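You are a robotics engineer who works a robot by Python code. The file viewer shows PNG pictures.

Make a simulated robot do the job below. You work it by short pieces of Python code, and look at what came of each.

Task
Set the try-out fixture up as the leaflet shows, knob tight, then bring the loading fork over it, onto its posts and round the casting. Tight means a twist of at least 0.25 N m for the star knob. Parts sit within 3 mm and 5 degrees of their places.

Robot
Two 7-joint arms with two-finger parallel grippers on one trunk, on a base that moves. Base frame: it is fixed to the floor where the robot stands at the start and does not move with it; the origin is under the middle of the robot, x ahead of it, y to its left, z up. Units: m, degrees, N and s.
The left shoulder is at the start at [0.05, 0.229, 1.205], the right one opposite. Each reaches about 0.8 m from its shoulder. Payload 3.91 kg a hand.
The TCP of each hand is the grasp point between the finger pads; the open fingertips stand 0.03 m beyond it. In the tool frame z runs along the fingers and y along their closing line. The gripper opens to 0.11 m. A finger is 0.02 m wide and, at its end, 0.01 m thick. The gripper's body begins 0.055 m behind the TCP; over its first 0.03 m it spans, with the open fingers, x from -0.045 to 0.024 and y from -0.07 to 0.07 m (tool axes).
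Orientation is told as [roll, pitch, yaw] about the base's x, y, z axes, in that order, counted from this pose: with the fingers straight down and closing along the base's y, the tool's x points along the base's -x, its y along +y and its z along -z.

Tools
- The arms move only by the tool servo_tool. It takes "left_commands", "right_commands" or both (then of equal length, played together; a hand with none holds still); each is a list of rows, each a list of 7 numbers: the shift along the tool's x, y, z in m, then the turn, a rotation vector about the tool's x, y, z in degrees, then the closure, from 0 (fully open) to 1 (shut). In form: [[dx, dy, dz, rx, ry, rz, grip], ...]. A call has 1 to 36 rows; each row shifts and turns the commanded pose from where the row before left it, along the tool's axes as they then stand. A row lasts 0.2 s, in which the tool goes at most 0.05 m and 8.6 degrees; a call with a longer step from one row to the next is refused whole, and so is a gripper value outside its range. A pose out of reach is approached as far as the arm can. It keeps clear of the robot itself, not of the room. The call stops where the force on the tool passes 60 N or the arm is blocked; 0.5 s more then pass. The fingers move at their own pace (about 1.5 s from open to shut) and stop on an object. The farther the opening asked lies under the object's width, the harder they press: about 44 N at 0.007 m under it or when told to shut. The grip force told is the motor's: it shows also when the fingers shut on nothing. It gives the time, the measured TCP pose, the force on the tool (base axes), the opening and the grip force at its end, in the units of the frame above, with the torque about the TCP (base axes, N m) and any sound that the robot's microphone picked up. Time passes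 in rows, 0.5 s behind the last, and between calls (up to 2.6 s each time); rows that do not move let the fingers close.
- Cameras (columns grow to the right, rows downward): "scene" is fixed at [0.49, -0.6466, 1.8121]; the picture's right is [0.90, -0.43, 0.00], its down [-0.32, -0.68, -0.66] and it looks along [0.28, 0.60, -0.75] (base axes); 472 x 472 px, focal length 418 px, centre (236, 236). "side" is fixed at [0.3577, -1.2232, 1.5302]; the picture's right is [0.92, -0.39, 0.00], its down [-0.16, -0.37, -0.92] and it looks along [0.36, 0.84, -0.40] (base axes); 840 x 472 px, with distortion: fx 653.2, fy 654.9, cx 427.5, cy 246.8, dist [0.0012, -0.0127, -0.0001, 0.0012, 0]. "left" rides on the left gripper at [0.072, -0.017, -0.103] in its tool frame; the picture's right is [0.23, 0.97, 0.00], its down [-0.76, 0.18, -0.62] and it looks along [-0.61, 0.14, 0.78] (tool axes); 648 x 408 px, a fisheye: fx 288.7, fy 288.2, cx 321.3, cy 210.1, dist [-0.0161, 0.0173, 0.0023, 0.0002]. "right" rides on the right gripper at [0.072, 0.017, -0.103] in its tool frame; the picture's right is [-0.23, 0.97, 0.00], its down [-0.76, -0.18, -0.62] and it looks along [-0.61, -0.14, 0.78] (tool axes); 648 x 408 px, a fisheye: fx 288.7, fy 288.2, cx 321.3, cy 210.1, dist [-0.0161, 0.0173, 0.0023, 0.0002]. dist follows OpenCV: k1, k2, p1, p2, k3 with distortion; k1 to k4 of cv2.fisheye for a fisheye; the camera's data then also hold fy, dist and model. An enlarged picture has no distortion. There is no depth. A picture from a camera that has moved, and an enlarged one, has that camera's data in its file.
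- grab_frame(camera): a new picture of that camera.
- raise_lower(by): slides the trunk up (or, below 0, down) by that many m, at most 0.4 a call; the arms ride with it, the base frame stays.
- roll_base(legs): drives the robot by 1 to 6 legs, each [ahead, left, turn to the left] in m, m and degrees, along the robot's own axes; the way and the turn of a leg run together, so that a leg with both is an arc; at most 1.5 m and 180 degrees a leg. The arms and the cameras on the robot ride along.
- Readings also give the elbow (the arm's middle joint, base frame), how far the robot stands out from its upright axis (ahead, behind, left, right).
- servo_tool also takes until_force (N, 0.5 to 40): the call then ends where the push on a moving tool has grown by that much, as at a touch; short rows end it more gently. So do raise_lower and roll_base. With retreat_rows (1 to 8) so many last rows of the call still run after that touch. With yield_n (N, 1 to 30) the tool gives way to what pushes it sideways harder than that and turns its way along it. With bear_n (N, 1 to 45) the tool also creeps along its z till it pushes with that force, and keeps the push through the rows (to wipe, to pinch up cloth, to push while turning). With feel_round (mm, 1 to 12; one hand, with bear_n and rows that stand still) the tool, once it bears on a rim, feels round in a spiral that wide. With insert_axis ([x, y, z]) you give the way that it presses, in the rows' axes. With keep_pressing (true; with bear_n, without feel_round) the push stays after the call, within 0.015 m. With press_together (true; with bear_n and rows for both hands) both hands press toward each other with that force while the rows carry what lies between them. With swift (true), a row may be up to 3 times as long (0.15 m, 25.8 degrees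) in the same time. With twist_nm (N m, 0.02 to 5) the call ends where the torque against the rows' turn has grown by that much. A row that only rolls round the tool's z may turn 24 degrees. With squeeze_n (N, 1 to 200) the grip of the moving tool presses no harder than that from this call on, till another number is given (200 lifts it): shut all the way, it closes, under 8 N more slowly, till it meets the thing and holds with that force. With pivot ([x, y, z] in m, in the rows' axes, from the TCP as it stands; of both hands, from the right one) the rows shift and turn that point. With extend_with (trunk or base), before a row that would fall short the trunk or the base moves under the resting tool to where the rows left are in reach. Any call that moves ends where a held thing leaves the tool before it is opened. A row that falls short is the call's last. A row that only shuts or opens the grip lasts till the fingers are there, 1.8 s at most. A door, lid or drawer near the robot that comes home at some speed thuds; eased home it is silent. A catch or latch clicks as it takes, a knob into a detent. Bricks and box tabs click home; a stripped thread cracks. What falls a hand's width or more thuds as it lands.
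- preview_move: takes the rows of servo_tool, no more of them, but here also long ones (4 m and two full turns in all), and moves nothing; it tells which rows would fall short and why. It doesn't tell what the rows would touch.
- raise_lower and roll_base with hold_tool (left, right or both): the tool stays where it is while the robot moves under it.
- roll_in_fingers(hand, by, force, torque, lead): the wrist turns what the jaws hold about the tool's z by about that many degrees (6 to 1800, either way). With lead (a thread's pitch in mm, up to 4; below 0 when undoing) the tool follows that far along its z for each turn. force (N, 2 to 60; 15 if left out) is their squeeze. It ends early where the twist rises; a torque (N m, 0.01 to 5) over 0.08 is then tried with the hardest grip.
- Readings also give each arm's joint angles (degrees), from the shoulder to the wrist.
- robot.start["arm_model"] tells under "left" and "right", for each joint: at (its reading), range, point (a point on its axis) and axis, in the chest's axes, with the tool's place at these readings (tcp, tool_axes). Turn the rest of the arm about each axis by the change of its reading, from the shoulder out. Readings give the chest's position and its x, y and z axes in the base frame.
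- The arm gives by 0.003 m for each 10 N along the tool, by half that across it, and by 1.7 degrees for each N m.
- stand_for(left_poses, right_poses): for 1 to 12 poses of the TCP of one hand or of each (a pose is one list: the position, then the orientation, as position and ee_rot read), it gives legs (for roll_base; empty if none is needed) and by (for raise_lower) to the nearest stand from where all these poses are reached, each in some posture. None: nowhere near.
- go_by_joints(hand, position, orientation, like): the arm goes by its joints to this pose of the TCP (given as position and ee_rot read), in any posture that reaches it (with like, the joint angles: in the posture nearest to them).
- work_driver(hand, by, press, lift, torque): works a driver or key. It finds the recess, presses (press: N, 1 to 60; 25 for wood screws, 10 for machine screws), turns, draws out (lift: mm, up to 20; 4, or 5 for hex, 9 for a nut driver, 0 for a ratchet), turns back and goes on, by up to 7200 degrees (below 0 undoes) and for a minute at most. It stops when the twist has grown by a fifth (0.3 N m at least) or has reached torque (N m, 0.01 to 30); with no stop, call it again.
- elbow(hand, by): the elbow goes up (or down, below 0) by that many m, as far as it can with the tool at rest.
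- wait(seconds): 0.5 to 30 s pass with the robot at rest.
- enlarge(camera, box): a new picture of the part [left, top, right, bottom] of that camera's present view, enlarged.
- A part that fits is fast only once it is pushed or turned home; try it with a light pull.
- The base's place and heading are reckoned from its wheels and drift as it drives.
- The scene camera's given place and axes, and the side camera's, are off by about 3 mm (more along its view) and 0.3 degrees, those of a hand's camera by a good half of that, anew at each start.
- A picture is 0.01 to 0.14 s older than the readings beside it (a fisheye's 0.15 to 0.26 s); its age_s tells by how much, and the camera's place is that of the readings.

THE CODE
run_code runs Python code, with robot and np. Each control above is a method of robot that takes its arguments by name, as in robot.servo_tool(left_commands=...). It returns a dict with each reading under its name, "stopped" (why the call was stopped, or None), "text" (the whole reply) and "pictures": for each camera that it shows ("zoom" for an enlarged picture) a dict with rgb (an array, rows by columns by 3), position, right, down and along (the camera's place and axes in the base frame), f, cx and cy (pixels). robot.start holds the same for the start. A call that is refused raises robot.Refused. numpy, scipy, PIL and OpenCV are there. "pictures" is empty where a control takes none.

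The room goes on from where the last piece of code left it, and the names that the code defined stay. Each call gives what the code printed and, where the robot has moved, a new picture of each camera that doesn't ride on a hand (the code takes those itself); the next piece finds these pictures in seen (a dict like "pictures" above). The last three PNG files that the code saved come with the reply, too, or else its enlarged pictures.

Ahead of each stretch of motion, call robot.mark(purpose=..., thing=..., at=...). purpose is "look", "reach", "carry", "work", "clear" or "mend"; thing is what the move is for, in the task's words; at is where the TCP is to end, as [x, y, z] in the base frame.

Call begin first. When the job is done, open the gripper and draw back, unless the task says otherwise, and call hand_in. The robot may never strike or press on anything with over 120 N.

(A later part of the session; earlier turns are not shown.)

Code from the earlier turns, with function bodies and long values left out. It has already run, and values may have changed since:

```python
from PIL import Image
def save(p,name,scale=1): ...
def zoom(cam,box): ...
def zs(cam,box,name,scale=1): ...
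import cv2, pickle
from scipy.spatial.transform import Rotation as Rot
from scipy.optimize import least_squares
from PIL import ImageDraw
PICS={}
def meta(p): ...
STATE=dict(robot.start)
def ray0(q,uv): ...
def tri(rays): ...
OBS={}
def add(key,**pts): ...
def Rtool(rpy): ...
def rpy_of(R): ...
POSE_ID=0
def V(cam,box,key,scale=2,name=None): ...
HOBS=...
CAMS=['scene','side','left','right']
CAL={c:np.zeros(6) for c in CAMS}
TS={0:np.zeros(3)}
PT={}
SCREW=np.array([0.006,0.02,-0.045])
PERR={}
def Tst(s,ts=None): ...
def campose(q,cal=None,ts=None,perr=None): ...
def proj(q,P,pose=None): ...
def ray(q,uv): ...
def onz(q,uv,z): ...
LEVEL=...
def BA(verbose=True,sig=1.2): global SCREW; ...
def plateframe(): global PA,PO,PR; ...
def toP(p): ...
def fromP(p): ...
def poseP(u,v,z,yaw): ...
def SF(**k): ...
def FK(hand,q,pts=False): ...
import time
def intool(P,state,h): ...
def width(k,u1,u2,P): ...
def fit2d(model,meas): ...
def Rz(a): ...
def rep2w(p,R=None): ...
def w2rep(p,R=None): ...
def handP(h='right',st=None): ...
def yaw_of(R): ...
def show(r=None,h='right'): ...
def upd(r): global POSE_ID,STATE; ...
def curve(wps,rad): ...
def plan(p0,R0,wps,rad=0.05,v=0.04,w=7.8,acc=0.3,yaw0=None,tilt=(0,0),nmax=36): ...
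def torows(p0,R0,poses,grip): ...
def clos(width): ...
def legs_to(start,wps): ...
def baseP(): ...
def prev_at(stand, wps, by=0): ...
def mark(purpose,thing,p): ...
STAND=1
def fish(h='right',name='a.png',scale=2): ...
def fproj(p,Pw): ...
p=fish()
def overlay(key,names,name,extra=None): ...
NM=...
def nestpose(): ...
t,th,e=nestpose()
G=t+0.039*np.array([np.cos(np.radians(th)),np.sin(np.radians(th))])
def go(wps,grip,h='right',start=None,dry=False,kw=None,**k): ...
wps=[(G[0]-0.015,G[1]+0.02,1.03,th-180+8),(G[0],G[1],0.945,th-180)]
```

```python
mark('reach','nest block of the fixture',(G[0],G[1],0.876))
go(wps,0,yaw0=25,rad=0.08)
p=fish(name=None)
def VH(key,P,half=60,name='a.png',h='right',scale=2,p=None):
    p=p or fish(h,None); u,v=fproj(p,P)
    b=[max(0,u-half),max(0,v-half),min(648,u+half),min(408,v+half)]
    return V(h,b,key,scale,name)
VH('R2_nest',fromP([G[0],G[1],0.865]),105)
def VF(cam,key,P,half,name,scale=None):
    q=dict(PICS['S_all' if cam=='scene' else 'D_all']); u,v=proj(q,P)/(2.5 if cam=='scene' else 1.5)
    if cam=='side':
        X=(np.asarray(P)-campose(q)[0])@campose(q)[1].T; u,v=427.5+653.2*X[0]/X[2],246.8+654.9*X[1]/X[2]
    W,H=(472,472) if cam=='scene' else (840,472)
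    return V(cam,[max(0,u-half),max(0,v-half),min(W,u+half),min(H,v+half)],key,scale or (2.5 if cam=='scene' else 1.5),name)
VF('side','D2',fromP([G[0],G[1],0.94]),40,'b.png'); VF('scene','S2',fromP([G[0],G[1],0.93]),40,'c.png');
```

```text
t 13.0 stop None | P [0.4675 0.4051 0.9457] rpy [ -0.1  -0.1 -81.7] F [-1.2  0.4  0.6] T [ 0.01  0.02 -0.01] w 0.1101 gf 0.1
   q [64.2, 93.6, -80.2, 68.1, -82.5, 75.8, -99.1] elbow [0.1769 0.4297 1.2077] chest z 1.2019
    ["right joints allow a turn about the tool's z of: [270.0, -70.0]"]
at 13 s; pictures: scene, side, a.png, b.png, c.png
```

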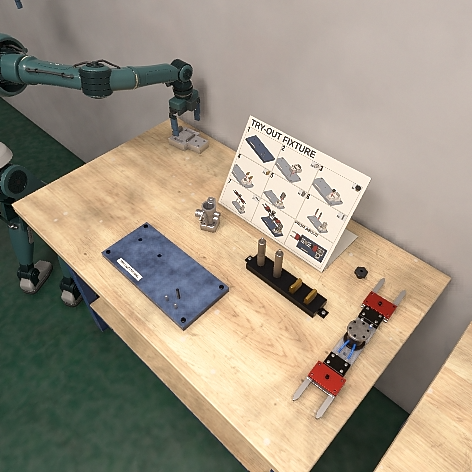

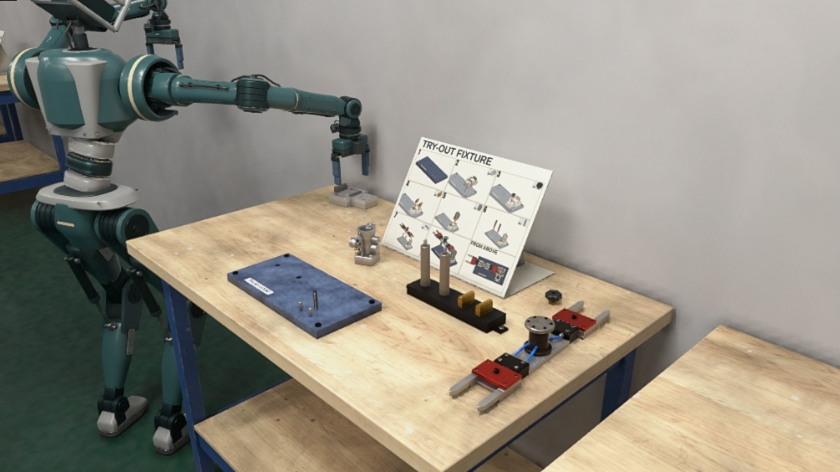

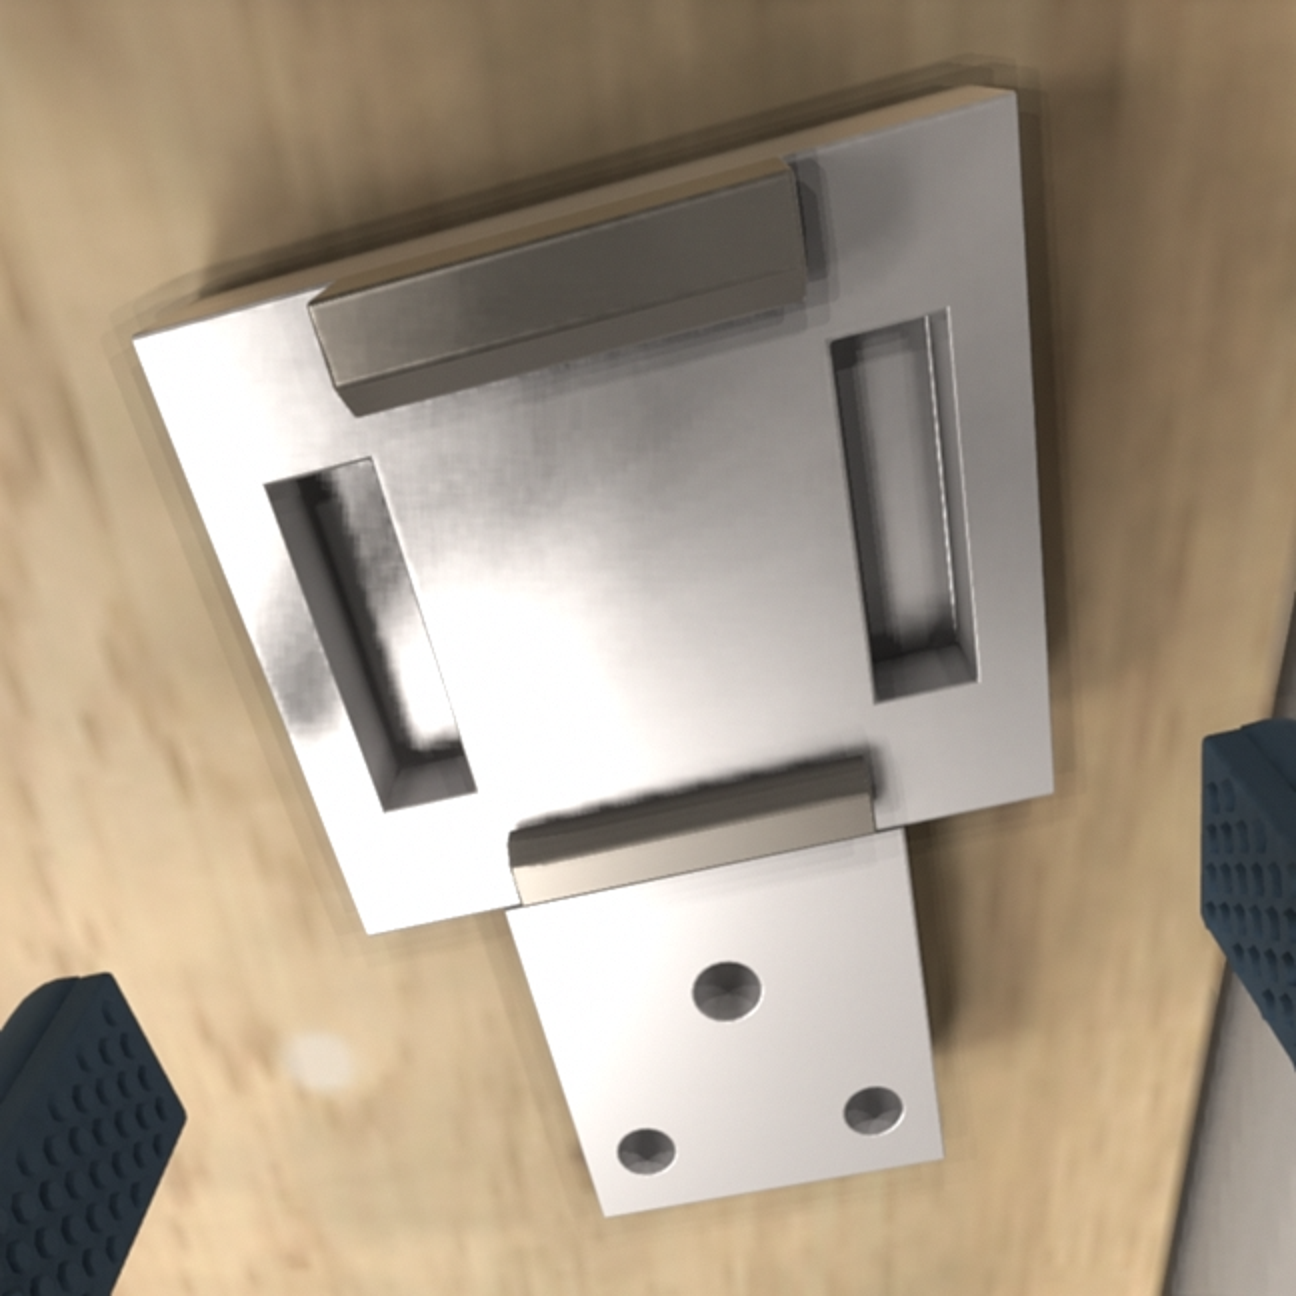

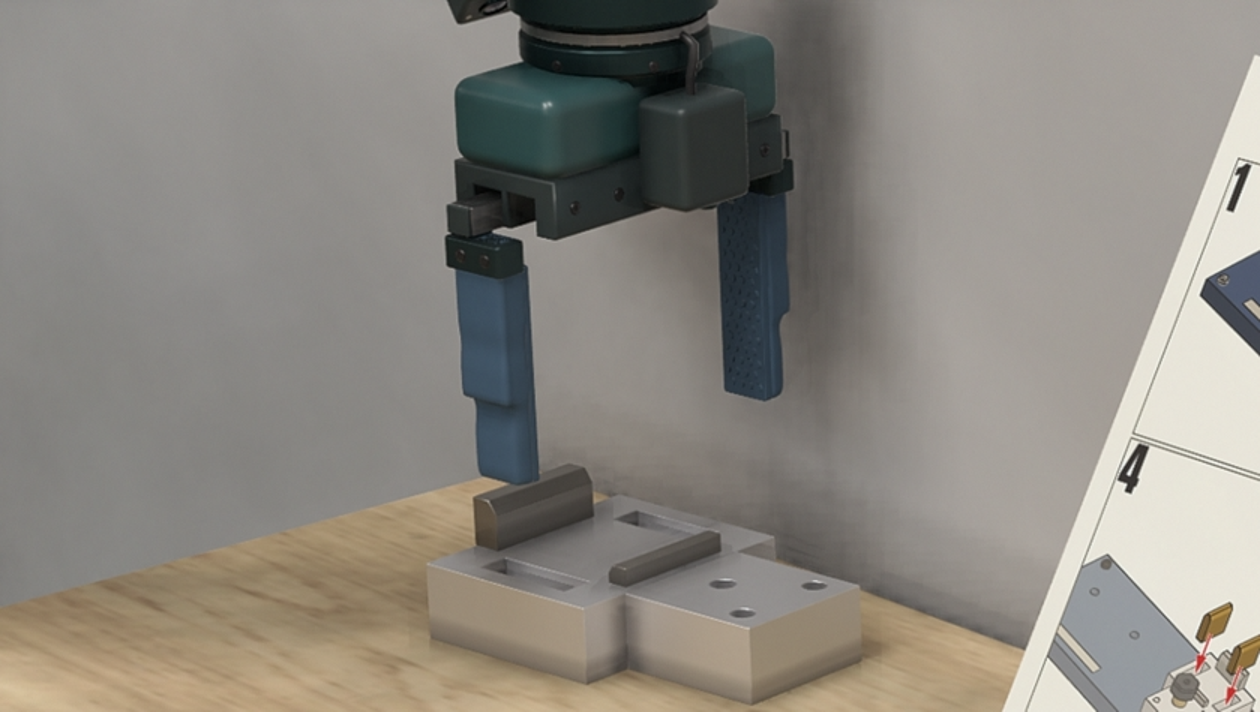

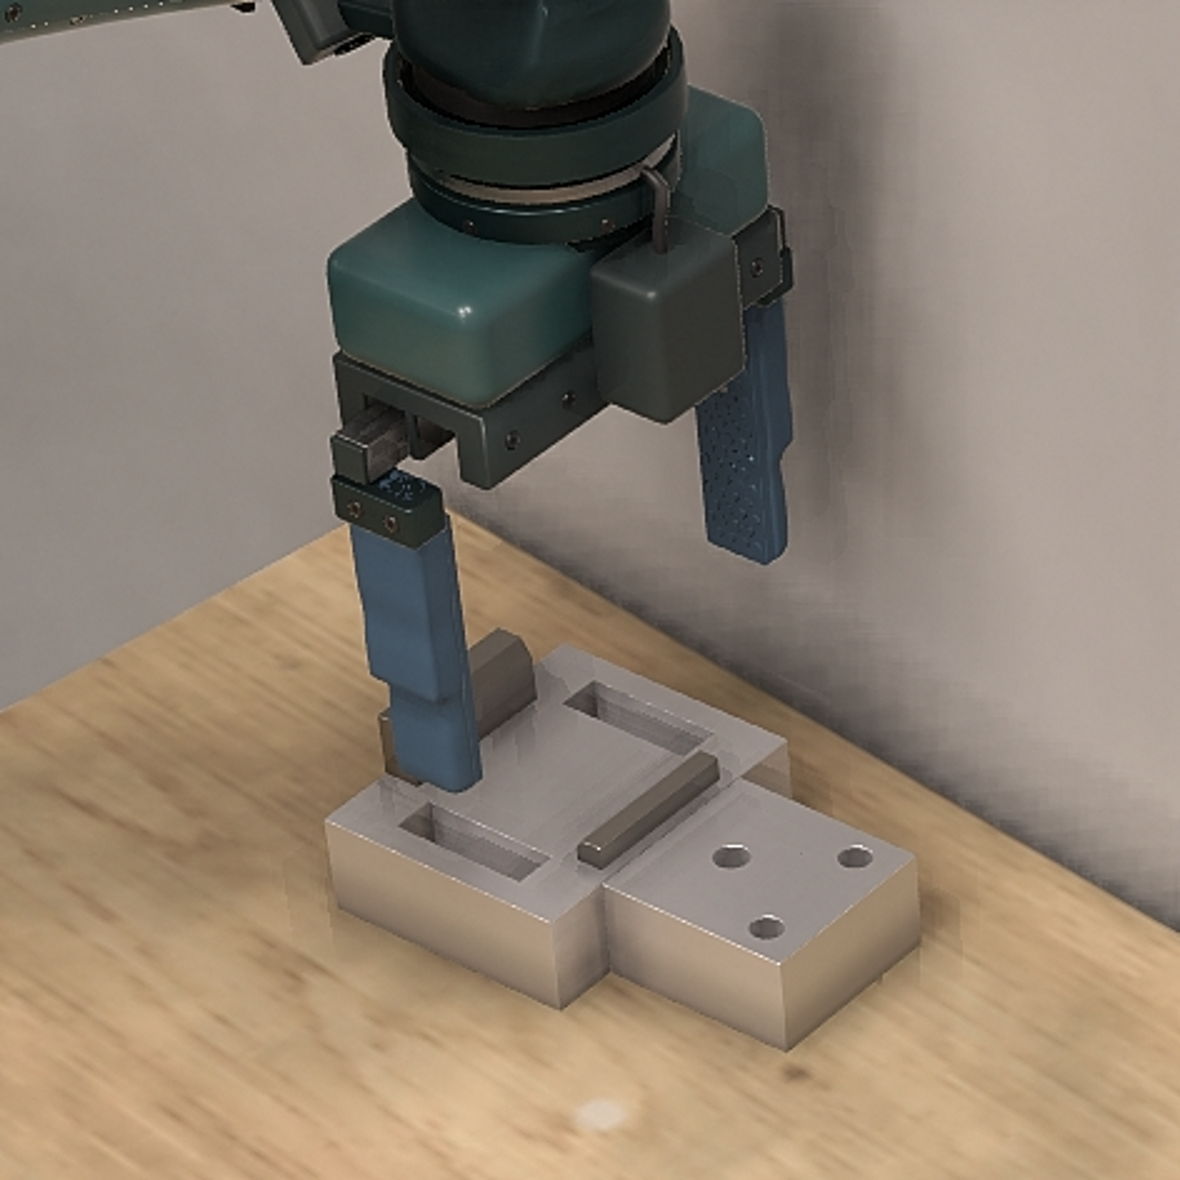

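```python
add('R2_nest',nA=(132,339),nB=(1016,92),nC=(368,935),nD=(1053,792),nE=(605,1217),nF=(944,1158),nG=(506,911),nH=(905,826),nS=(728,991.5),nh1=(647,1151.5),nh2=(874.5,1111),s1a=(264,484),s1b=(372,457),s1c=(477,792),s1d=(385,812),s2a=(829,341),s2b=(949,307),s2c=(979,682),s2d=(875,703),t3=(310,303))
add('S_nest',s2c=(735,434),s2d=(692,466)); PICS['R2_nest']['sig']=1.5
for k in('S_nest','D_nest'): PICS[k]['sig']=1.5
HOBS+=[('D2','right',-1,+1,(460,255)),('D2','right',-1,-1,(485,259)),('S2','right',-1,+1,(354,509)),('S2','right',-1,-1,(391,523))]
TOBS=[('R2_nest','right',-1,+1,(110,973)),('R2_nest','right',-1,-1,(186,1117)),('R2_nest','right',1,+1,(1204,738)),('R2_nest','right',1,-1,(1202,912)),
      ('R_plate','right',1,1,(105,574)),('R_plate','right',1,-1,(105,704)),('L_plate','left',-1,1,(421,744)),('L_plate','left',-1,-1,(422,893))]
TIP=np.array([0.010,0.0,0.031])
LEVEL[2]+=['s1a','s1b','s1c','s1d','s2a','s2b','s2c','s2d']
def BA(verbose=True,sig=1.2,thr=5):
    global SCREW,TIP
    names=[n for n,o in OBS.items() if len(o)>=2]
    stands=[s for s in TS if s!=0]
    keys=sorted({k for n in names for k in OBS[n]}|{h[0] for h in HOBS+TOBS})
    pids=sorted({(PICS[k]['cam'],PICS[k]['pose_id']) for k in keys if PICS[k]['cam'] in('left','right')})
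    x0=np.concatenate([CAL[c] for c in CAMS]+[TS[s] for s in stands]+[SCREW,TIP]+[PERR.get(p,np.zeros(6)) for p in pids]+[PT[n] if n in PT else tri([ray(k,uv) for k,uv in OBS[n].items()])[0] for n in names])
    ni={n:i for i,n in enumerate(names)}
    byk={k:([ni[n] for n in names if k in OBS[n]],np.array([OBS[n][k] for n in names if k in OBS[n]])) for k in keys}
    RT={(k,h):Rtool(PICS[k]['state'][h+'_ee_rot']) for k,h,*_ in HOBS+TOBS}
    def unpack(x):
        cal={c:x[6*i:6*i+6] for i,c in enumerate(CAMS)}; o=24; ts={0:np.zeros(3)}
        for s in stands: ts[s]=x[o:o+3]; o+=3
        sc=x[o:o+6]; o+=6; pe={}
        for p in pids: pe[p]=x[o:o+6]; o+=6
        return cal,ts,sc,pe,x[o:].reshape(-1,3)
    def res(x,detail=False):
        cal,ts,sc,pe,P=unpack(x); r=[]; det={}
        poses={k:campose(PICS[k],cal,ts,pe) for k in keys}
        for k,(ii,uv) in byk.items():
            if ii:
                e=(proj(PICS[k],P[ii],poses[k])-uv); r.append((e/(sig*PICS[k].get('sig',1))).ravel())
                if detail:
                    for i,ee in zip(ii,e): det[(names[i],k)]=ee
        for k,h,sy,sx,uv in HOBS:
            q=PICS[k]; st=q['state']; p=st[h+'_position']+RT[k,h]@np.array([sx*sc[0],sy*(st[h+'_gripper_width']/2+sc[1]),sc[2]])
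            A,b=Tst(q['stand'],ts); e=proj(q,A@p+b,poses[k])-uv; r.append(e/2.5)
            if detail: det[('screw',h,sx,k)]=e
        for k,h,sy,sx,uv in TOBS:
            q=PICS[k]; st=q['state']; p=st[h+'_position']+RT[k,h]@np.array([sx*sc[3],sy*(st[h+'_gripper_width']/2+sc[4]),sc[5]])
            A,b=Tst(q['stand'],ts); e=proj(q,A@p+b,campose(q,cal,ts,{}))-uv; r.append(e/4)
            if detail: det[('tip',sy,sx,k)]=e
        for c in CAMS:
            s=np.array([.003,.003,.005]+[np.radians(.3)]*3)*(1 if c in('scene','side') else .55)
            r.append(cal[c]/s)
        for s in stands: r.append(ts[s]/np.array([.02,.02,.03]))
        for p in pids: r.append(pe[p]/np.array([.0004]*3+[np.radians(.06)]*3))
        r.append((sc-np.array([0.006,0.02,-0.045,0.010,0,0.0305]))/np.array([.02,.02,.02,.001,.001,.001]))
        for g in LEVEL:
            z=np.array([P[ni[n],2] for n in g if n in ni]); 
            if len(z): r.append((z-z.mean())/0.0003)
        return det if detail else np.concatenate(r)
    s=least_squares(res,x0,loss='soft_l1',f_scale=2.0,x_scale=0.001,max_nfev=12)
    cal,ts,sc,pe,P=unpack(s.x)
    for c in CAMS: CAL[c]=cal[c].copy()
    for k in ts: TS[k]=ts[k].copy()
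    PERR.update({k:v.copy() for k,v in pe.items()}); SCREW=sc[:3].copy(); TIP=sc[3:].copy()
    for n in names: PT[n]=P[ni[n]].copy()
    det=res(s.x,True); plateframe()
    if verbose:
        print('rms',np.sqrt(np.mean([e@e for e in det.values()])/2),'screw',SCREW,'tip',TIP,'TS',TS)
        for c in CAMS: print(c,np.round(CAL[c][:3]*1000,1),np.round(np.degrees(CAL[c][3:]),2))
        for p in pids[-4:]: print(p,np.round(PERR[p][:3]*1000,2),np.round(np.degrees(PERR[p][3:]),3))
        print([(k,np.round(e,1)) for k,e in det.items() if np.linalg.norm(e)>thr or (k[0] in('screw','tip') and np.linalg.norm(e)>2.5)])
    return s
t0=time.time(); BA(); print(time.time()-t0)
t,th,e=nestpose(); print(t,th,e, 'z',PT['nS'][2],PT['nAb'][2],PT['h1'][2]); show()
NR=Rz(th)
for n in ['nA','nB','nC','nD','nE','nF','nG','nH','nS','nh1','nh2','s1a','s1b','s1c','s1d','s2a','s2b','s2c','s2d','t3']: print(n,np.round(((toP(PT[n])-toP(PT['nS']))@NR)*1000,1),end='; ')
```

```text
rms 1.5762371086488622 screw [ 0.0056  0.0168 -0.0479] tip [0.0094 0.0006 0.0304] TS {0: array([0., 0., 0.]), 1: array([ 0.0043,  0.0025, -0.0007])}
scene [ 0.9 -2.  -2.4] [-0.03 -0.19 -0.41]
side [-0.1  1.7 -0.6] [-0.05 -0.2   0.03]
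left [ 0.7  1.8 -1.2] [-0.05  0.08 -0.09]
right [-0.3 -0.6  4.2] [-0.1  -0.11  0.06]
('left', 0) [ 0.08 -0.06  0.08] [-0.002  0.01  -0.005]
('right', 0) [-0.32 -0.12 -0.18] [-0.014  0.01   0.022]
('right', 1) [0.33 0.4  0.04] [ 0.008 -0.029  0.006]
('right', 2) [-0.52 -0.84  0.31] [0.014 0.011 0.009]
[(('s2c', 'R2_nest'), array([ 1. , -5.3])), (('screw', 'right', 1, 'D_rf'), array([-0.8,  2.8])), (('screw', 'right', 1, 'D2'), array([ 1.3, -6.5])), (('screw', 'right', -1, 'D2'), array([ 0.4, -4.8])), (('screw', 'right', 1, 'S2'), array([  1.4, -12.7])), (('screw', 'right', -1, 'S2'), array([  0.3, -11.6])), (('tip', -1, 1, 'R2_nest'), array([ 5.6, -1.2])), (('tip', -1, -1, 'R2_nest'), array([ 6. , -1.3])), (('tip', 1, 1, 'R2_nest'), array([17.5, -3.3])), (('tip', 1, -1, 'R2_nest'), array([16.3,  1. ])), (('tip', 1, 1, 'R_plate'), array([-9.4,  2.4])), (('tip', 1, -1, 'R_plate'), array([-9.8, -4.6]))]
14.917060613632202
[0.4721 0.3675] 98.15013229035027 0.00042069497868796324 z 0.8657648068568315 0.8383642193246678 0.8576383158540156
t 13.0 stop None | P [0.4657 0.4044 0.9457] rpy [ -0.1   -0.1  -81.71] F [-1.2  0.4  0.6] T [ 0.01  0.02 -0.01] w 0.1101 gf 0.1
   q [64.2, 93.6, -80.2, 68.1, -82.5, 75.8, -99.1] elbow [0.175  0.429  1.2077] chest z 1.2019
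    ["right joints allow a turn about the tool's z of: [270.0, -70.0]"]
nA [95.6 47.8 -0.2]; nB [ 95.7 -47.8   0. ]; nC [20.4 47.6 -0.1]; nD [ 20.2 -47.8  -0.2]; nE [-37.8  27.5  -0.2]; nF [-37.9 -27.8  -0.2]; nG [19.5 27.8 -0.2]; nH [ 19.9 -28.1  -0.1]; nS [0. 0. 0.]; nh1 [-26.   18.1  -0. ]; nh2 [-26. -18.   0.]; s1a [78.6 39.3 -0.1]; s1b [78.5 26.3 -0.1]; s1c [37.5 26.5  0. ]; s1d [37.5 39.2  0. ]; s2a [ 78.3 -26.6  -0.1]; s2b [ 78.5 -39.5  -0.1]; s2c [ 37.7 -39.6  -0.4]; s2d [ 37.6 -26.6  -0.1]; t3 [95.6 23.7 17.8];
at 13 s; pictures: none, as the robot has not moved
```

```python
for k in('L_plate','R_plate','R1_nest','R2_nest'):
    q=PICS[k]; h=q['cam']; st=q['state']; Rt=Rtool(st[h+'_ee_rot'])
    print(k,(q['C']-st[h+'_position'])@Rt,(q['R']@Rt).ravel())
for i in range(3):
    r=robot.grab_frame(camera='right'); print(r['pictures']['right']['position'],r['pictures']['right']['along'],[k for k in r.keys()])
print(STATE['right_position'],STATE['right_ee_rot'],{k:(v['position'],v['along']) for k,v in STATE['pictures'].items()})
def fkworld(st,h='right'):
    p,R=FK(h,st[h+'_joint angles']); A=np.array(st['chest axes']).T
    return np.array(st['chest position'])+A@p,A@R
print(fkworld(STATE)[0],fkworld(robot.start)[0],robot.start['right_position'])
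```

```text
L_plate [ 0.0723 -0.0172 -0.1025] [ 0.2283  0.9736 -0.0013 -0.7611  0.1777 -0.6239 -0.6072  0.1433  0.7816]
R_plate [ 0.0725  0.0186 -0.1038] [-0.2277  0.9737  0.0002 -0.7617 -0.178  -0.623  -0.6065 -0.142   0.7823]
R1_nest [ 0.074   0.0157 -0.1041] [-0.2269  0.9739  0.0013 -0.7621 -0.1767 -0.623  -0.6064 -0.1422  0.7823]
R2_nest [ 0.072   0.0159 -0.1028] [-0.2276  0.9738 -0.0001 -0.7623 -0.1782 -0.6222 -0.6059 -0.1416  0.7829]
[0.8748 0.7009 1.0483] [ 0.1725 -0.5995 -0.7816] ['stopped', 'text', 'taken', 'pictures']
[0.8748 0.7009 1.0483] [ 0.1725 -0.5995 -0.7816] ['stopped', 'text', 'taken', 'pictures']
[0.8748 0.7009 1.0483] [ 0.1725 -0.5995 -0.7816] ['stopped', 'text', 'taken', 'pictures']
[0.8961, 0.6301, 0.9457] [-0.1, -0.1, -60.7] {}
[0.8954 0.6299 0.944 ] [ 0.3534 -0.2231  1.1673] [0.3515, -0.2242, 1.1664]
at 13 s; pictures: none, as the robot has not moved
```

```python
MNT={}
for h,sg in(('right',1),('left',-1)):
    m=np.array([0.0721,0.01685*sg,-0.103]); al=np.array([0,0,-0.01])-m; al/=np.linalg.norm(al)
    rt=np.array([-0.2276*sg,0.9738,0]); rt-=al*(al@rt); rt/=np.linalg.norm(rt); MNT[h]=(m,np.array([rt,np.cross(al,rt),al]))
HP={}
def rec_hp(h,pid,C,R,st,stand):
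    m,M=MNT[h]; U,_,Vt=np.linalg.svd(R.T@M); Rh=U@Vt
    HP[h,pid]=dict(pc=C-Rh@m,Rc=Rh,pt=np.array(st[h+'_position']),Rt=Rtool(st[h+'_ee_rot']),stand=stand,w=float(st[h+'_gripper_width']))
for k in('L_plate','R_plate','R1_nest','R2_nest'):
    q=PICS[k]; rec_hp(q['cam'],q['pose_id'],q['C'],q['R'],q['state'],q['stand'])
def upd(r):
    global STATE,POSE_ID
    STATE=dict(r); POSE_ID+=1
    p=robot.grab_frame(camera='right')['pictures']['right']
    rec_hp('right',POSE_ID,np.array(p['position']),np.array([p['right'],p['down'],p['along']]),STATE,STAND)
    return r
PERR={}
def truehand(key,ts=None,perr=None):
    H=HP[key]; e=(PERR if perr is None else perr).get(key); p,R=H['pc'],H['Rc']
    if e is not None: p=p+e[:3]; R=Rot.from_rotvec(e[3:]).as_matrix()@R
    A,b=Tst(H['stand'],ts); return A@p+b,A@R
def camtool(h,cal=None):
    d=(cal or CAL)[h]; m,M=MNT[h]; return m+d[:3]@M,Rot.from_rotvec(d[3:]).as_matrix()@M
def campose(q,cal=None,ts=None,perr=None):
    if q['cam'] in('left','right'):
        p,R=truehand((q['cam'],q['pose_id']),ts,perr); c,M=camtool(q['cam'],cal); return p+R@c,M@R.T
    d=(cal or CAL)[q['cam']]
    return q['C']+d[:3]@q['R'],Rot.from_rotvec(d[3:]).as_matrix()@q['R']
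SC,ST_,SR=0.0008,0.0008,np.radians(0.08)
from scipy.sparse import csr_matrix
def BA(verbose=True,sig=1.2,thr=5,nfev=12):
    global SCREW,TIP
    names=[n for n,o in OBS.items() if len(o)>=2]
    stands=[s for s in TS if s!=0]
    keys=sorted({k for n in names for k in OBS[n]}|{h[0] for h in HOBS})
    pids=sorted({(PICS[k]['cam'],PICS[k]['pose_id']) for k in keys if PICS[k]['cam'] in('left','right')}|{(h[1],PICS[h[0]]['pose_id']) for h in HOBS})
    x0=np.concatenate([CAL[c] for c in CAMS]+[TS[s] for s in stands]+[SCREW,TIP]+[PERR.get(p,np.zeros(6)) for p in pids]+[PT[n] if n in PT else tri([ray(k,uv) for k,uv in OBS[n].items()])[0] for n in names])
    ni={n:i for i,n in enumerate(names)}
    byk={k:([ni[n] for n in names if k in OBS[n]],np.array([OBS[n][k] for n in names if k in OBS[n]])) for k in keys}
    dT={p:np.r_[HP[p]['pt']-HP[p]['pc'],Rot.from_matrix(HP[p]['Rt']@HP[p]['Rc'].T).as_rotvec()] for p in pids}
    nc=len(x0)-3*len(names)
    def unpack(x):
        cal={c:x[6*i:6*i+6] for i,c in enumerate(CAMS)}; o=24; ts={0:np.zeros(3)}
        for s in stands: ts[s]=x[o:o+3]; o+=3
        sc=x[o:o+6]; o+=6; pe={}
        for p in pids: pe[p]=x[o:o+6]; o+=6
        return cal,ts,sc,pe,x[o:].reshape(-1,3)
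    lev=[[ni[n] for n in g if n in ni] for g in LEVEL]
    def res(x,detail=False,poses=None):
        cal,ts,sc,pe,P=unpack(x); r=[]; det={}; own=[]
        poses={k:campose(PICS[k],cal,ts,pe) for k in keys}
        for k,(ii,uv) in byk.items():
            if ii:
                e=(proj(PICS[k],P[ii],poses[k])-uv); r.append((e/(sig*PICS[k].get('sig',1))).ravel()); own+=list(np.repeat(ii,2))
                if detail is True:
                    for i,ee in zip(ii,e): det[(names[i],k)]=ee
        if detail=='own': return np.array(own)
        for g in lev: r.append((P[g,2]-P[g,2].mean())/0.0003 if g else np.zeros(0))
        for k,h,sy,sx,uv in HOBS:
            key=(h,PICS[k]['pose_id']); p,R=truehand(key,ts,pe)
            e=proj(PICS[k],p+R@np.array([sx*sc[0],sy*(HP[key]['w']/2+sc[1]),sc[2]]),poses[k])-uv; r.append(e/1.5)
            det[('screw',h,sx,k)]=e
        for k,h,sy,sx,uv in TOBS:
            q=PICS[k]; e=proj(q,np.array([sx*sc[3],sy*(q['state'][h+'_gripper_width']/2+sc[4]),sc[5]]),camtool(h,cal))-uv; r.append(e/3)
            det[('tip',sy,sx,k)]=e
        for c in CAMS: r.append(cal[c]/(np.array([.003,.003,.005]+[np.radians(.3)]*3)*(1 if c in('scene','side') else .55)))
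        for s in stands: r.append(ts[s]/np.array([.02,.02,.03]))
        for p in pids: r.append(pe[p]/np.array([SC]*3+[SR]*3)); r.append((pe[p]-dT[p])/np.array([ST_]*3+[0.1*np.pi/180]*3))
        r.append((sc-np.array([0.006,0.02,-0.045,0.010,0,0.0305]))/np.array([.02,.02,.02,.001,.001,.001]))
        return det if detail else np.concatenate(r)
    own=res(x0,'own')
    def jac(x):
        r0=res(x); J=np.zeros((len(r0),len(x))); h=1e-6
        for j in range(nc):
            y=x.copy(); y[j]+=h; J[:,j]=(res(y)-r0)/h
        for a in range(3):
            y=x.copy(); y[nc+a::3]+=h; d=(res(y)-r0)/h; J[np.arange(len(own)),nc+3*own+a]=d[:len(own)]
        o=len(own)
        for g in lev:
            if g: J[o:o+len(g),nc+3*np.array(g)+2]=(np.eye(len(g))-1/len(g))/0.0003; o+=len(g)
        return J
    s=least_squares(res,x0,jac=jac,loss='soft_l1',f_scale=2.0,x_scale=0.001,max_nfev=nfev)
    cal,ts,sc,pe,P=unpack(s.x)
    for c in CAMS: CAL[c]=cal[c].copy()
    for k in ts: TS[k]=ts[k].copy()
    PERR.update({k:v.copy() for k,v in pe.items()}); SCREW=sc[:3].copy(); TIP=sc[3:].copy()
    for n in names: PT[n]=P[ni[n]].copy()
    det=res(s.x,True); plateframe()
    if verbose:
        print('cost',round(s.cost,1),'rms',np.sqrt(np.mean([e@e for e in det.values()])/2),'screw',SCREW,'tip',TIP,'TS',TS)
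        for c in CAMS: print(c,np.round(CAL[c][:3]*1000,1),np.round(np.degrees(CAL[c][3:]),2))
        for p in sorted(pids,key=lambda p:p[1])[-4:]: print(p,'true-cam',np.round(PERR[p][:3]*1000,2),np.round(np.degrees(PERR[p][3:]),3),'true-tcp',np.round((PERR[p]-dT[p])[:3]*1000,2))
        print([(k,np.round(e,1)) for k,e in det.items() if np.linalg.norm(e)>thr or (k[0] in('screw','tip') and np.linalg.norm(e)>3)])
    return s
t0=time.time(); BA(nfev=20); print(time.time()-t0)
def handT():
    p,R=truehand(('right',POSE_ID)); return toP(p),PR.T@R
print(handT()[0],rpy_of(handT()[1]),nestpose(),PT['nS'][2],PT['nAb'][2],PT['h1'][2])
```

```text
cost 69.1 rms 0.757973067303583 screw [ 0.0056  0.0163 -0.0471] tip [0.0094 0.0006 0.0304] TS {0: array([0., 0., 0.]), 1: array([ 0.0018,  0.0001, -0.0015])}
scene [ 0.6 -2.2 -1. ] [-0.01 -0.17 -0.35]
side [0.  1.6 1.3] [-0.05 -0.16  0.08]
left [ 0.3  1.2 -0.3] [-0.03  0.05 -0.04]
right [-0.2 -0.5  3.4] [-0.13 -0.14  0.15]
('left', 0) true-cam [-0.33  0.08  0.71] [-0.049  0.024 -0.033] true-tcp [-0.45 -0.06  0.31]
('right', 0) true-cam [ 0.56 -0.91 -0.6 ] [-0.022  0.041  0.007] true-tcp [0.15 0.81 0.24]
('right', 1) true-cam [ 0.85  1.61 -0.45] [0.042 0.013 0.037] true-tcp [ 0.38 -0.62  0.68]
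('right', 2) true-cam [-0.24 -0.05 -0.28] [-0.01  -0.015  0.009] true-tcp [-1.04 -0.53 -0.59]
[(('tip', 1, -1, 'R2_nest'), array([0.2, 3.8])), (('tip', 1, -1, 'R_plate'), array([-0., -5.]))]
2.370382785797119
[0.4625 0.4016 0.9451] [ -0.078   -0.0673 -81.8021] (array([0.4709, 0.3663]), np.float64(98.14775386083608), np.float64(0.0004428622572580365)) 0.8662276782503159 0.8387123571050967 0.8576847487347865
at 13 s; pictures: none, as the robot has not moved
```

```python
t,th,e=nestpose(); G=t+0.039*np.array([np.cos(np.radians(th)),np.sin(np.radians(th))])
def est():
    """best estimate of the present hand pose (plate frame)"""
    key=('right',POSE_ID)
    if key not in PERR:
        H=HP[key]; d=np.r_[H['pt']-H['pc'],Rot.from_matrix(H['Rt']@H['Rc'].T).as_rotvec()]
        p,R=truehand(key,None,{key:d*np.array([.5]*3+[.35]*3)})
    else: p,R=truehand(key)
    return toP(p),PR.T@R
def go(wps,grip,start=None,dry=False,kw=None,tail=(),head=(),**k):
    p0,R0=start or est(); poses=plan(p0,R0,wps,**k)
    g=grip(len(poses)) if callable(grip) else grip
    rows=[list(x) for x in head]+torows(p0,R0,poses,g)+[list(x) for x in tail]
    if dry:
        print(len(rows),'rows;',robot.preview_move(right_commands=rows[:36])['text']); return rows
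    assert len(rows)<=36,len(rows)
    r=upd(robot.servo_tool(right_commands=rows,**(kw or {}))); show(r); p,R=est(); print('   est',p,np.round(rpy_of(R),2),'aim',np.round(wps[-1],4)); return r
SHUT=[0,0,0,0,0,0,1]
mark('reach','nest block of the fixture',(G[0],G[1],0.8745))
go([(G[0],G[1],0.915,th-180),(G[0],G[1],0.8745,th-180)],0,v=0.02,rad=0.015,tail=[SHUT])
VH('R3_nest',fromP([G[0],G[1]+0.01,0.865]),150)
VF('side','D3',fromP([G[0],G[1],0.89]),35,'b.png');
```

```text
t 15.7 stop None | P [0.4675 0.406  0.8737] rpy [ -0.2   -0.1  -81.81] F [ 0.3 -1.1  0.4] T [-0.17  0.19 -0.01] w 0.0958 gf 43.7
   q [57.4, 87.8, -85.2, 62.2, -77.5, 65.1, -101.2] elbow [0.1943 0.4384 1.1859] chest z 1.2019
    ["right joints allow a turn about the tool's z of: [270.0, -70.0]"]
   est [0.4666 0.4056 0.8736] [ -0.19  -0.11 -81.84] aim [  0.4654   0.4049   0.8745 -81.8522]
at 16 s; pictures: scene, side, a.png, b.png
```

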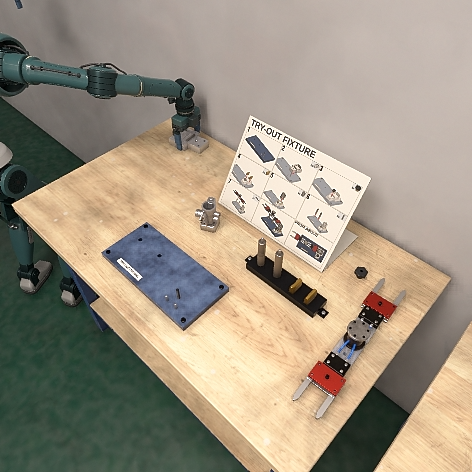

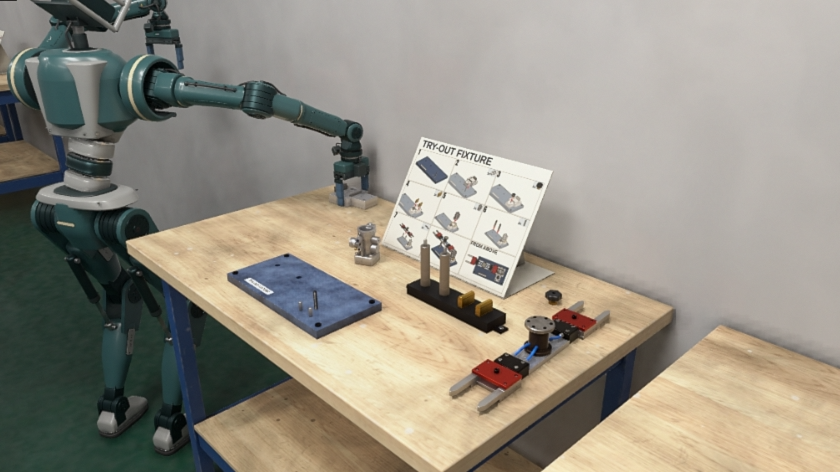

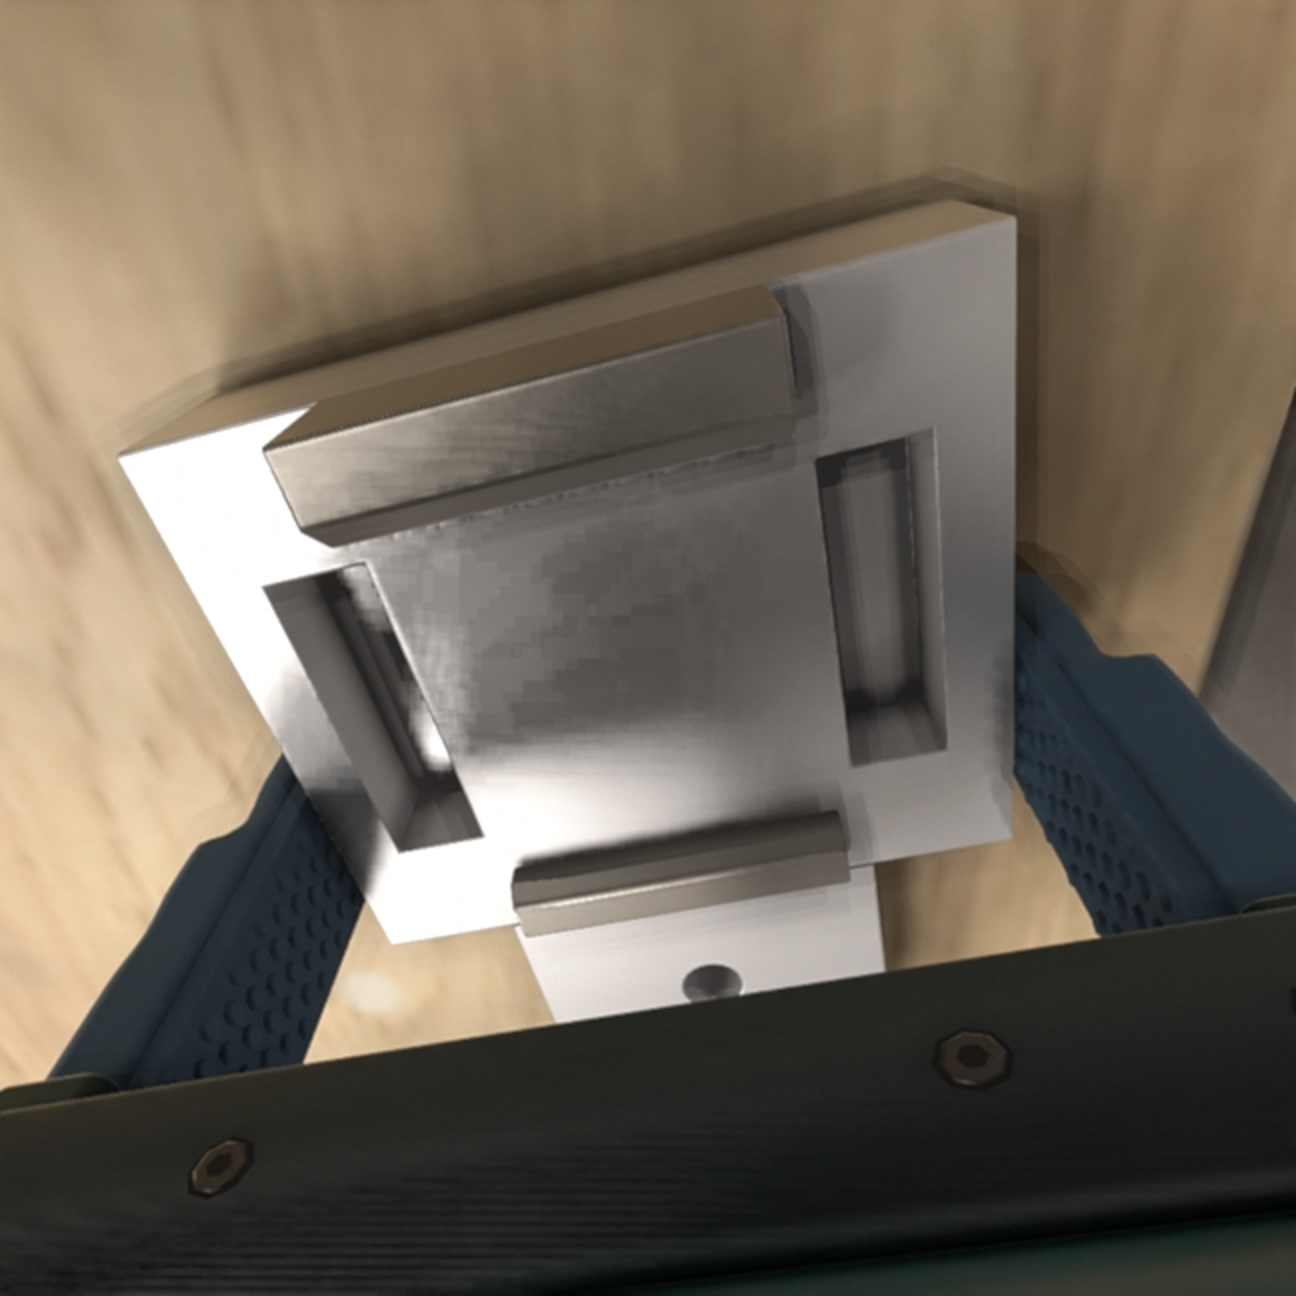

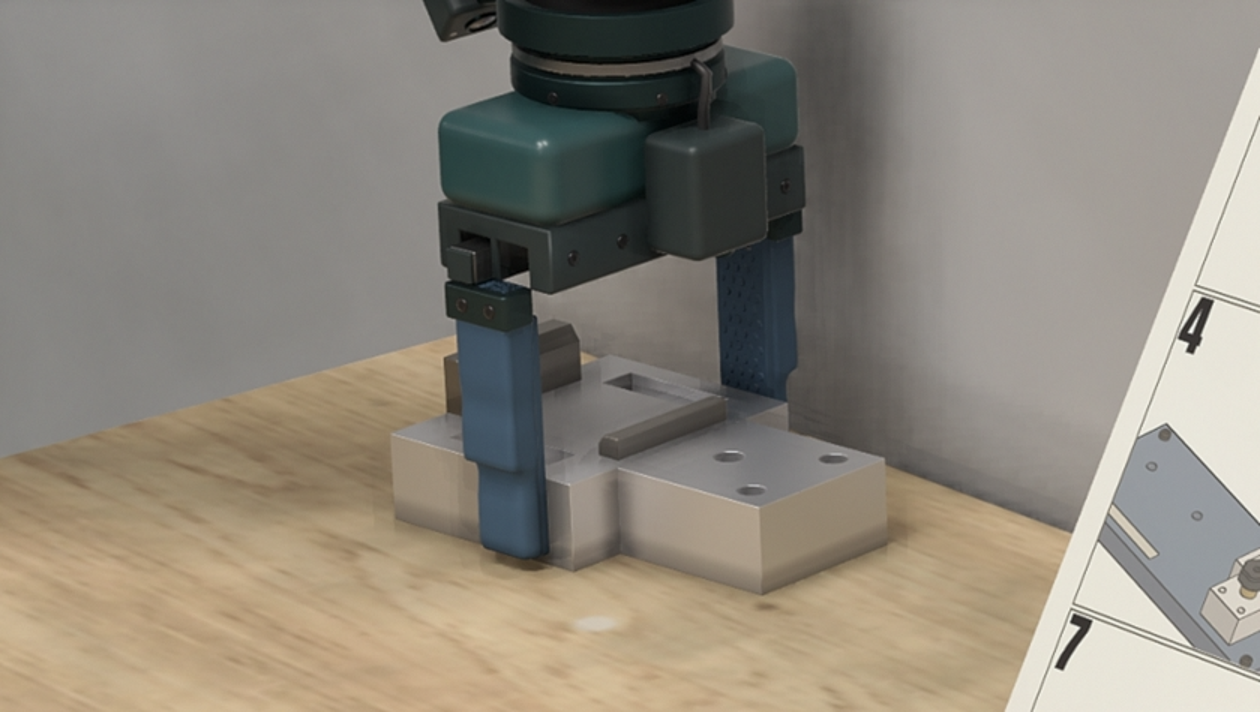

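```python
NEST={n:(toP(PT[n])-toP(PT['nS']))@Rz(nestpose()[1]) for n in PT if n in ['nA','nB','nC','nD','nE','nF','nG','nH','nS','nh1','nh2','s1a','s1b','s1c','s1d','s2a','s2b','s2c','s2d','t3','nAb','nEb','nFb','nCb']}
print({n:np.round(v*1000,1) for n,v in NEST.items()})
def pnp_tool(key,model,obs,R0,t0):
    """pose of a model in the right tool frame from a right-camera picture"""
    q=PICS[key]; cam=camtool('right'); X=np.array([model[n] for n in obs]); U=np.array([obs[n] for n in obs],float)
    f=lambda x:(proj(q,X@(Rot.from_rotvec(x[3:]).as_matrix()@R0).T+x[:3],cam)-U).ravel()
    s=least_squares(f,np.r_[t0,0,0,0],x_scale=[.001]*3+[.01]*3,loss='soft_l1',f_scale=2)
    print('pnp rms',np.sqrt(np.mean(s.fun**2)).round(2),'t',np.round(s.x[:3]*1000,2),'rot',np.round(np.degrees(s.x[3:]),2))
    return s.x[:3],Rot.from_rotvec(s.x[3:]).as_matrix()@R0
RN0=np.diag([1.,-1,-1])
o=dict(nA=(118,458),nB=(1016,217),nC=(392,944),nD=(1011,839),s1a=(262,587),s1b=(367,562),s1c=(484,836),s1d=(399,852),s2a=(815,459),s2b=(935,428),s2c=(947,749),s2d=(851,767),nS=(713,984),t3=(264,451))
tN,RN=pnp_tool('R3_nest',NEST,o,RN0,[-0.039,0,0.008])
bp=baseP(); SB=(-0.425,-0.32,68)
rel=Rz(-SB[2])@np.array([0.0055-SB[0],-0.106-SB[1],0]); cp=Rz(bp[2])@rel+np.array([bp[0],bp[1],0]); cy=-180-SB[2]+bp[2]; print(bp,cp,cy)
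p0,_=est()
wps=[(p0[0]-0.003,p0[1]+0.003,0.94,-84),(0.425,0.47,0.985,-110),(cp[0],cp[1],0.995,cy)]
rows=go(wps,1,dry=True,yaw0=-82,rad=0.04)
```

```text
{'nA': array([95.4, 47.7, -0.3]), 'nB': array([ 95.4, -47.7,  -0. ]), 'nC': array([20.3, 47.5, -0.1]), 'nD': array([ 20.2, -47.7,  -0.2]), 'nE': array([-37.7,  27.5,  -0.2]), 'nF': array([-37.8, -27.7,  -0.2]), 'nG': array([19.5, 27.7, -0.2]), 'nH': array([ 19.8, -28. ,  -0.1]), 'nS': array([0., 0., 0.]), 'nh1': array([-25.9,  18.1,  -0. ]), 'nh2': array([-25.9, -18. ,   0. ]), 'nEb': array([-37.6,  27.6, -27.5]), 'nCb': array([ 20.4,  47.4, -27.5]), 'nAb': array([ 95.8,  47.7, -27.5]), 'nFb': array([-38.1, -27.4, -27.4]), 's1a': array([78.4, 39.2, -0.1]), 's1b': array([78.3, 26.3, -0.2]), 's1c': array([37.4, 26.5,  0. ]), 's1d': array([37.4, 39.1, -0. ]), 's2a': array([ 78. , -26.5,  -0.1]), 's2b': array([ 78.3, -39.4,  -0.2]), 't3': array([95.4, 23.6, 17.7]), 's2c': array([ 37.2, -39.2,   0. ]), 's2d': array([ 37.3, -26.3,   0.1])}
pnp rms 0.96 t [-39.16  -0.12   7.48] rot [-0.11  0.35 -0.05]
[-0.1059  0.8913 25.4885] [0.3561 0.7582 0.    ] -222.51153837796622
23 rows; every row is in reach
at 16 s; pictures: scene, side
```

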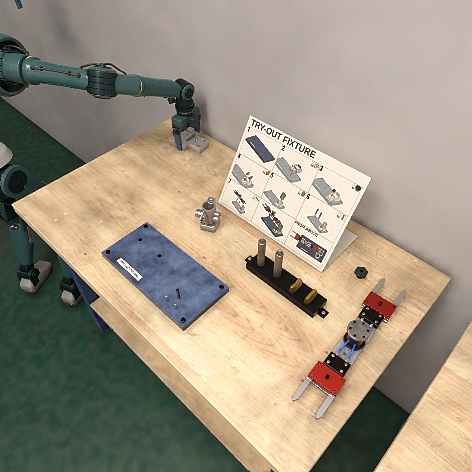

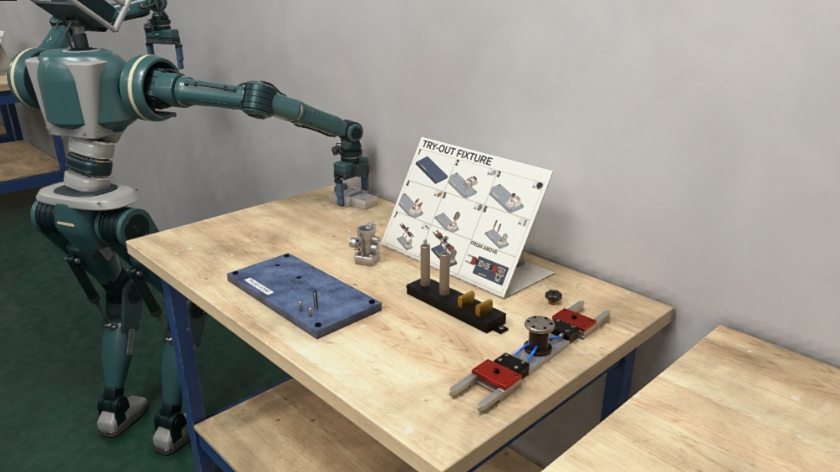

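```python
mark('carry','nest block of the fixture',(0.0055,-0.106,0.893))
go(wps,1,yaw0=-82,rad=0.04,v=0.035)
def Vtool(key,Pt,half,name='a.png',scale=2):
    p,R=truehand(('right',POSE_ID)); return VH(key,p+R@np.array(Pt),half,name,scale=scale)
Vtool('R4_nest',[0.01,0,0.008],150);
```

```text
t 20.8 stop None | P [0.3567 0.758  0.9964] rpy [ -0.1   -0.1  137.39] F [-0.7 -0.5 -9. ] T [-0.01 -0.01  0.  ] w 0.0958 gf 43.9
   q [65.1, 75.5, -66.0, 123.7, -95.2, 93.1, 114.7] elbow [0.2469 0.4771 1.1717] chest z 1.2039
    ["right joints allow a turn about the tool's z of: [50.0, -280.0]"]
   est [0.3563 0.7569 0.9965] [ -0.07  -0.05 137.43] aim [   0.3561    0.7582    0.995  -222.5115]
at 21 s; pictures: scene, side, a.png
```

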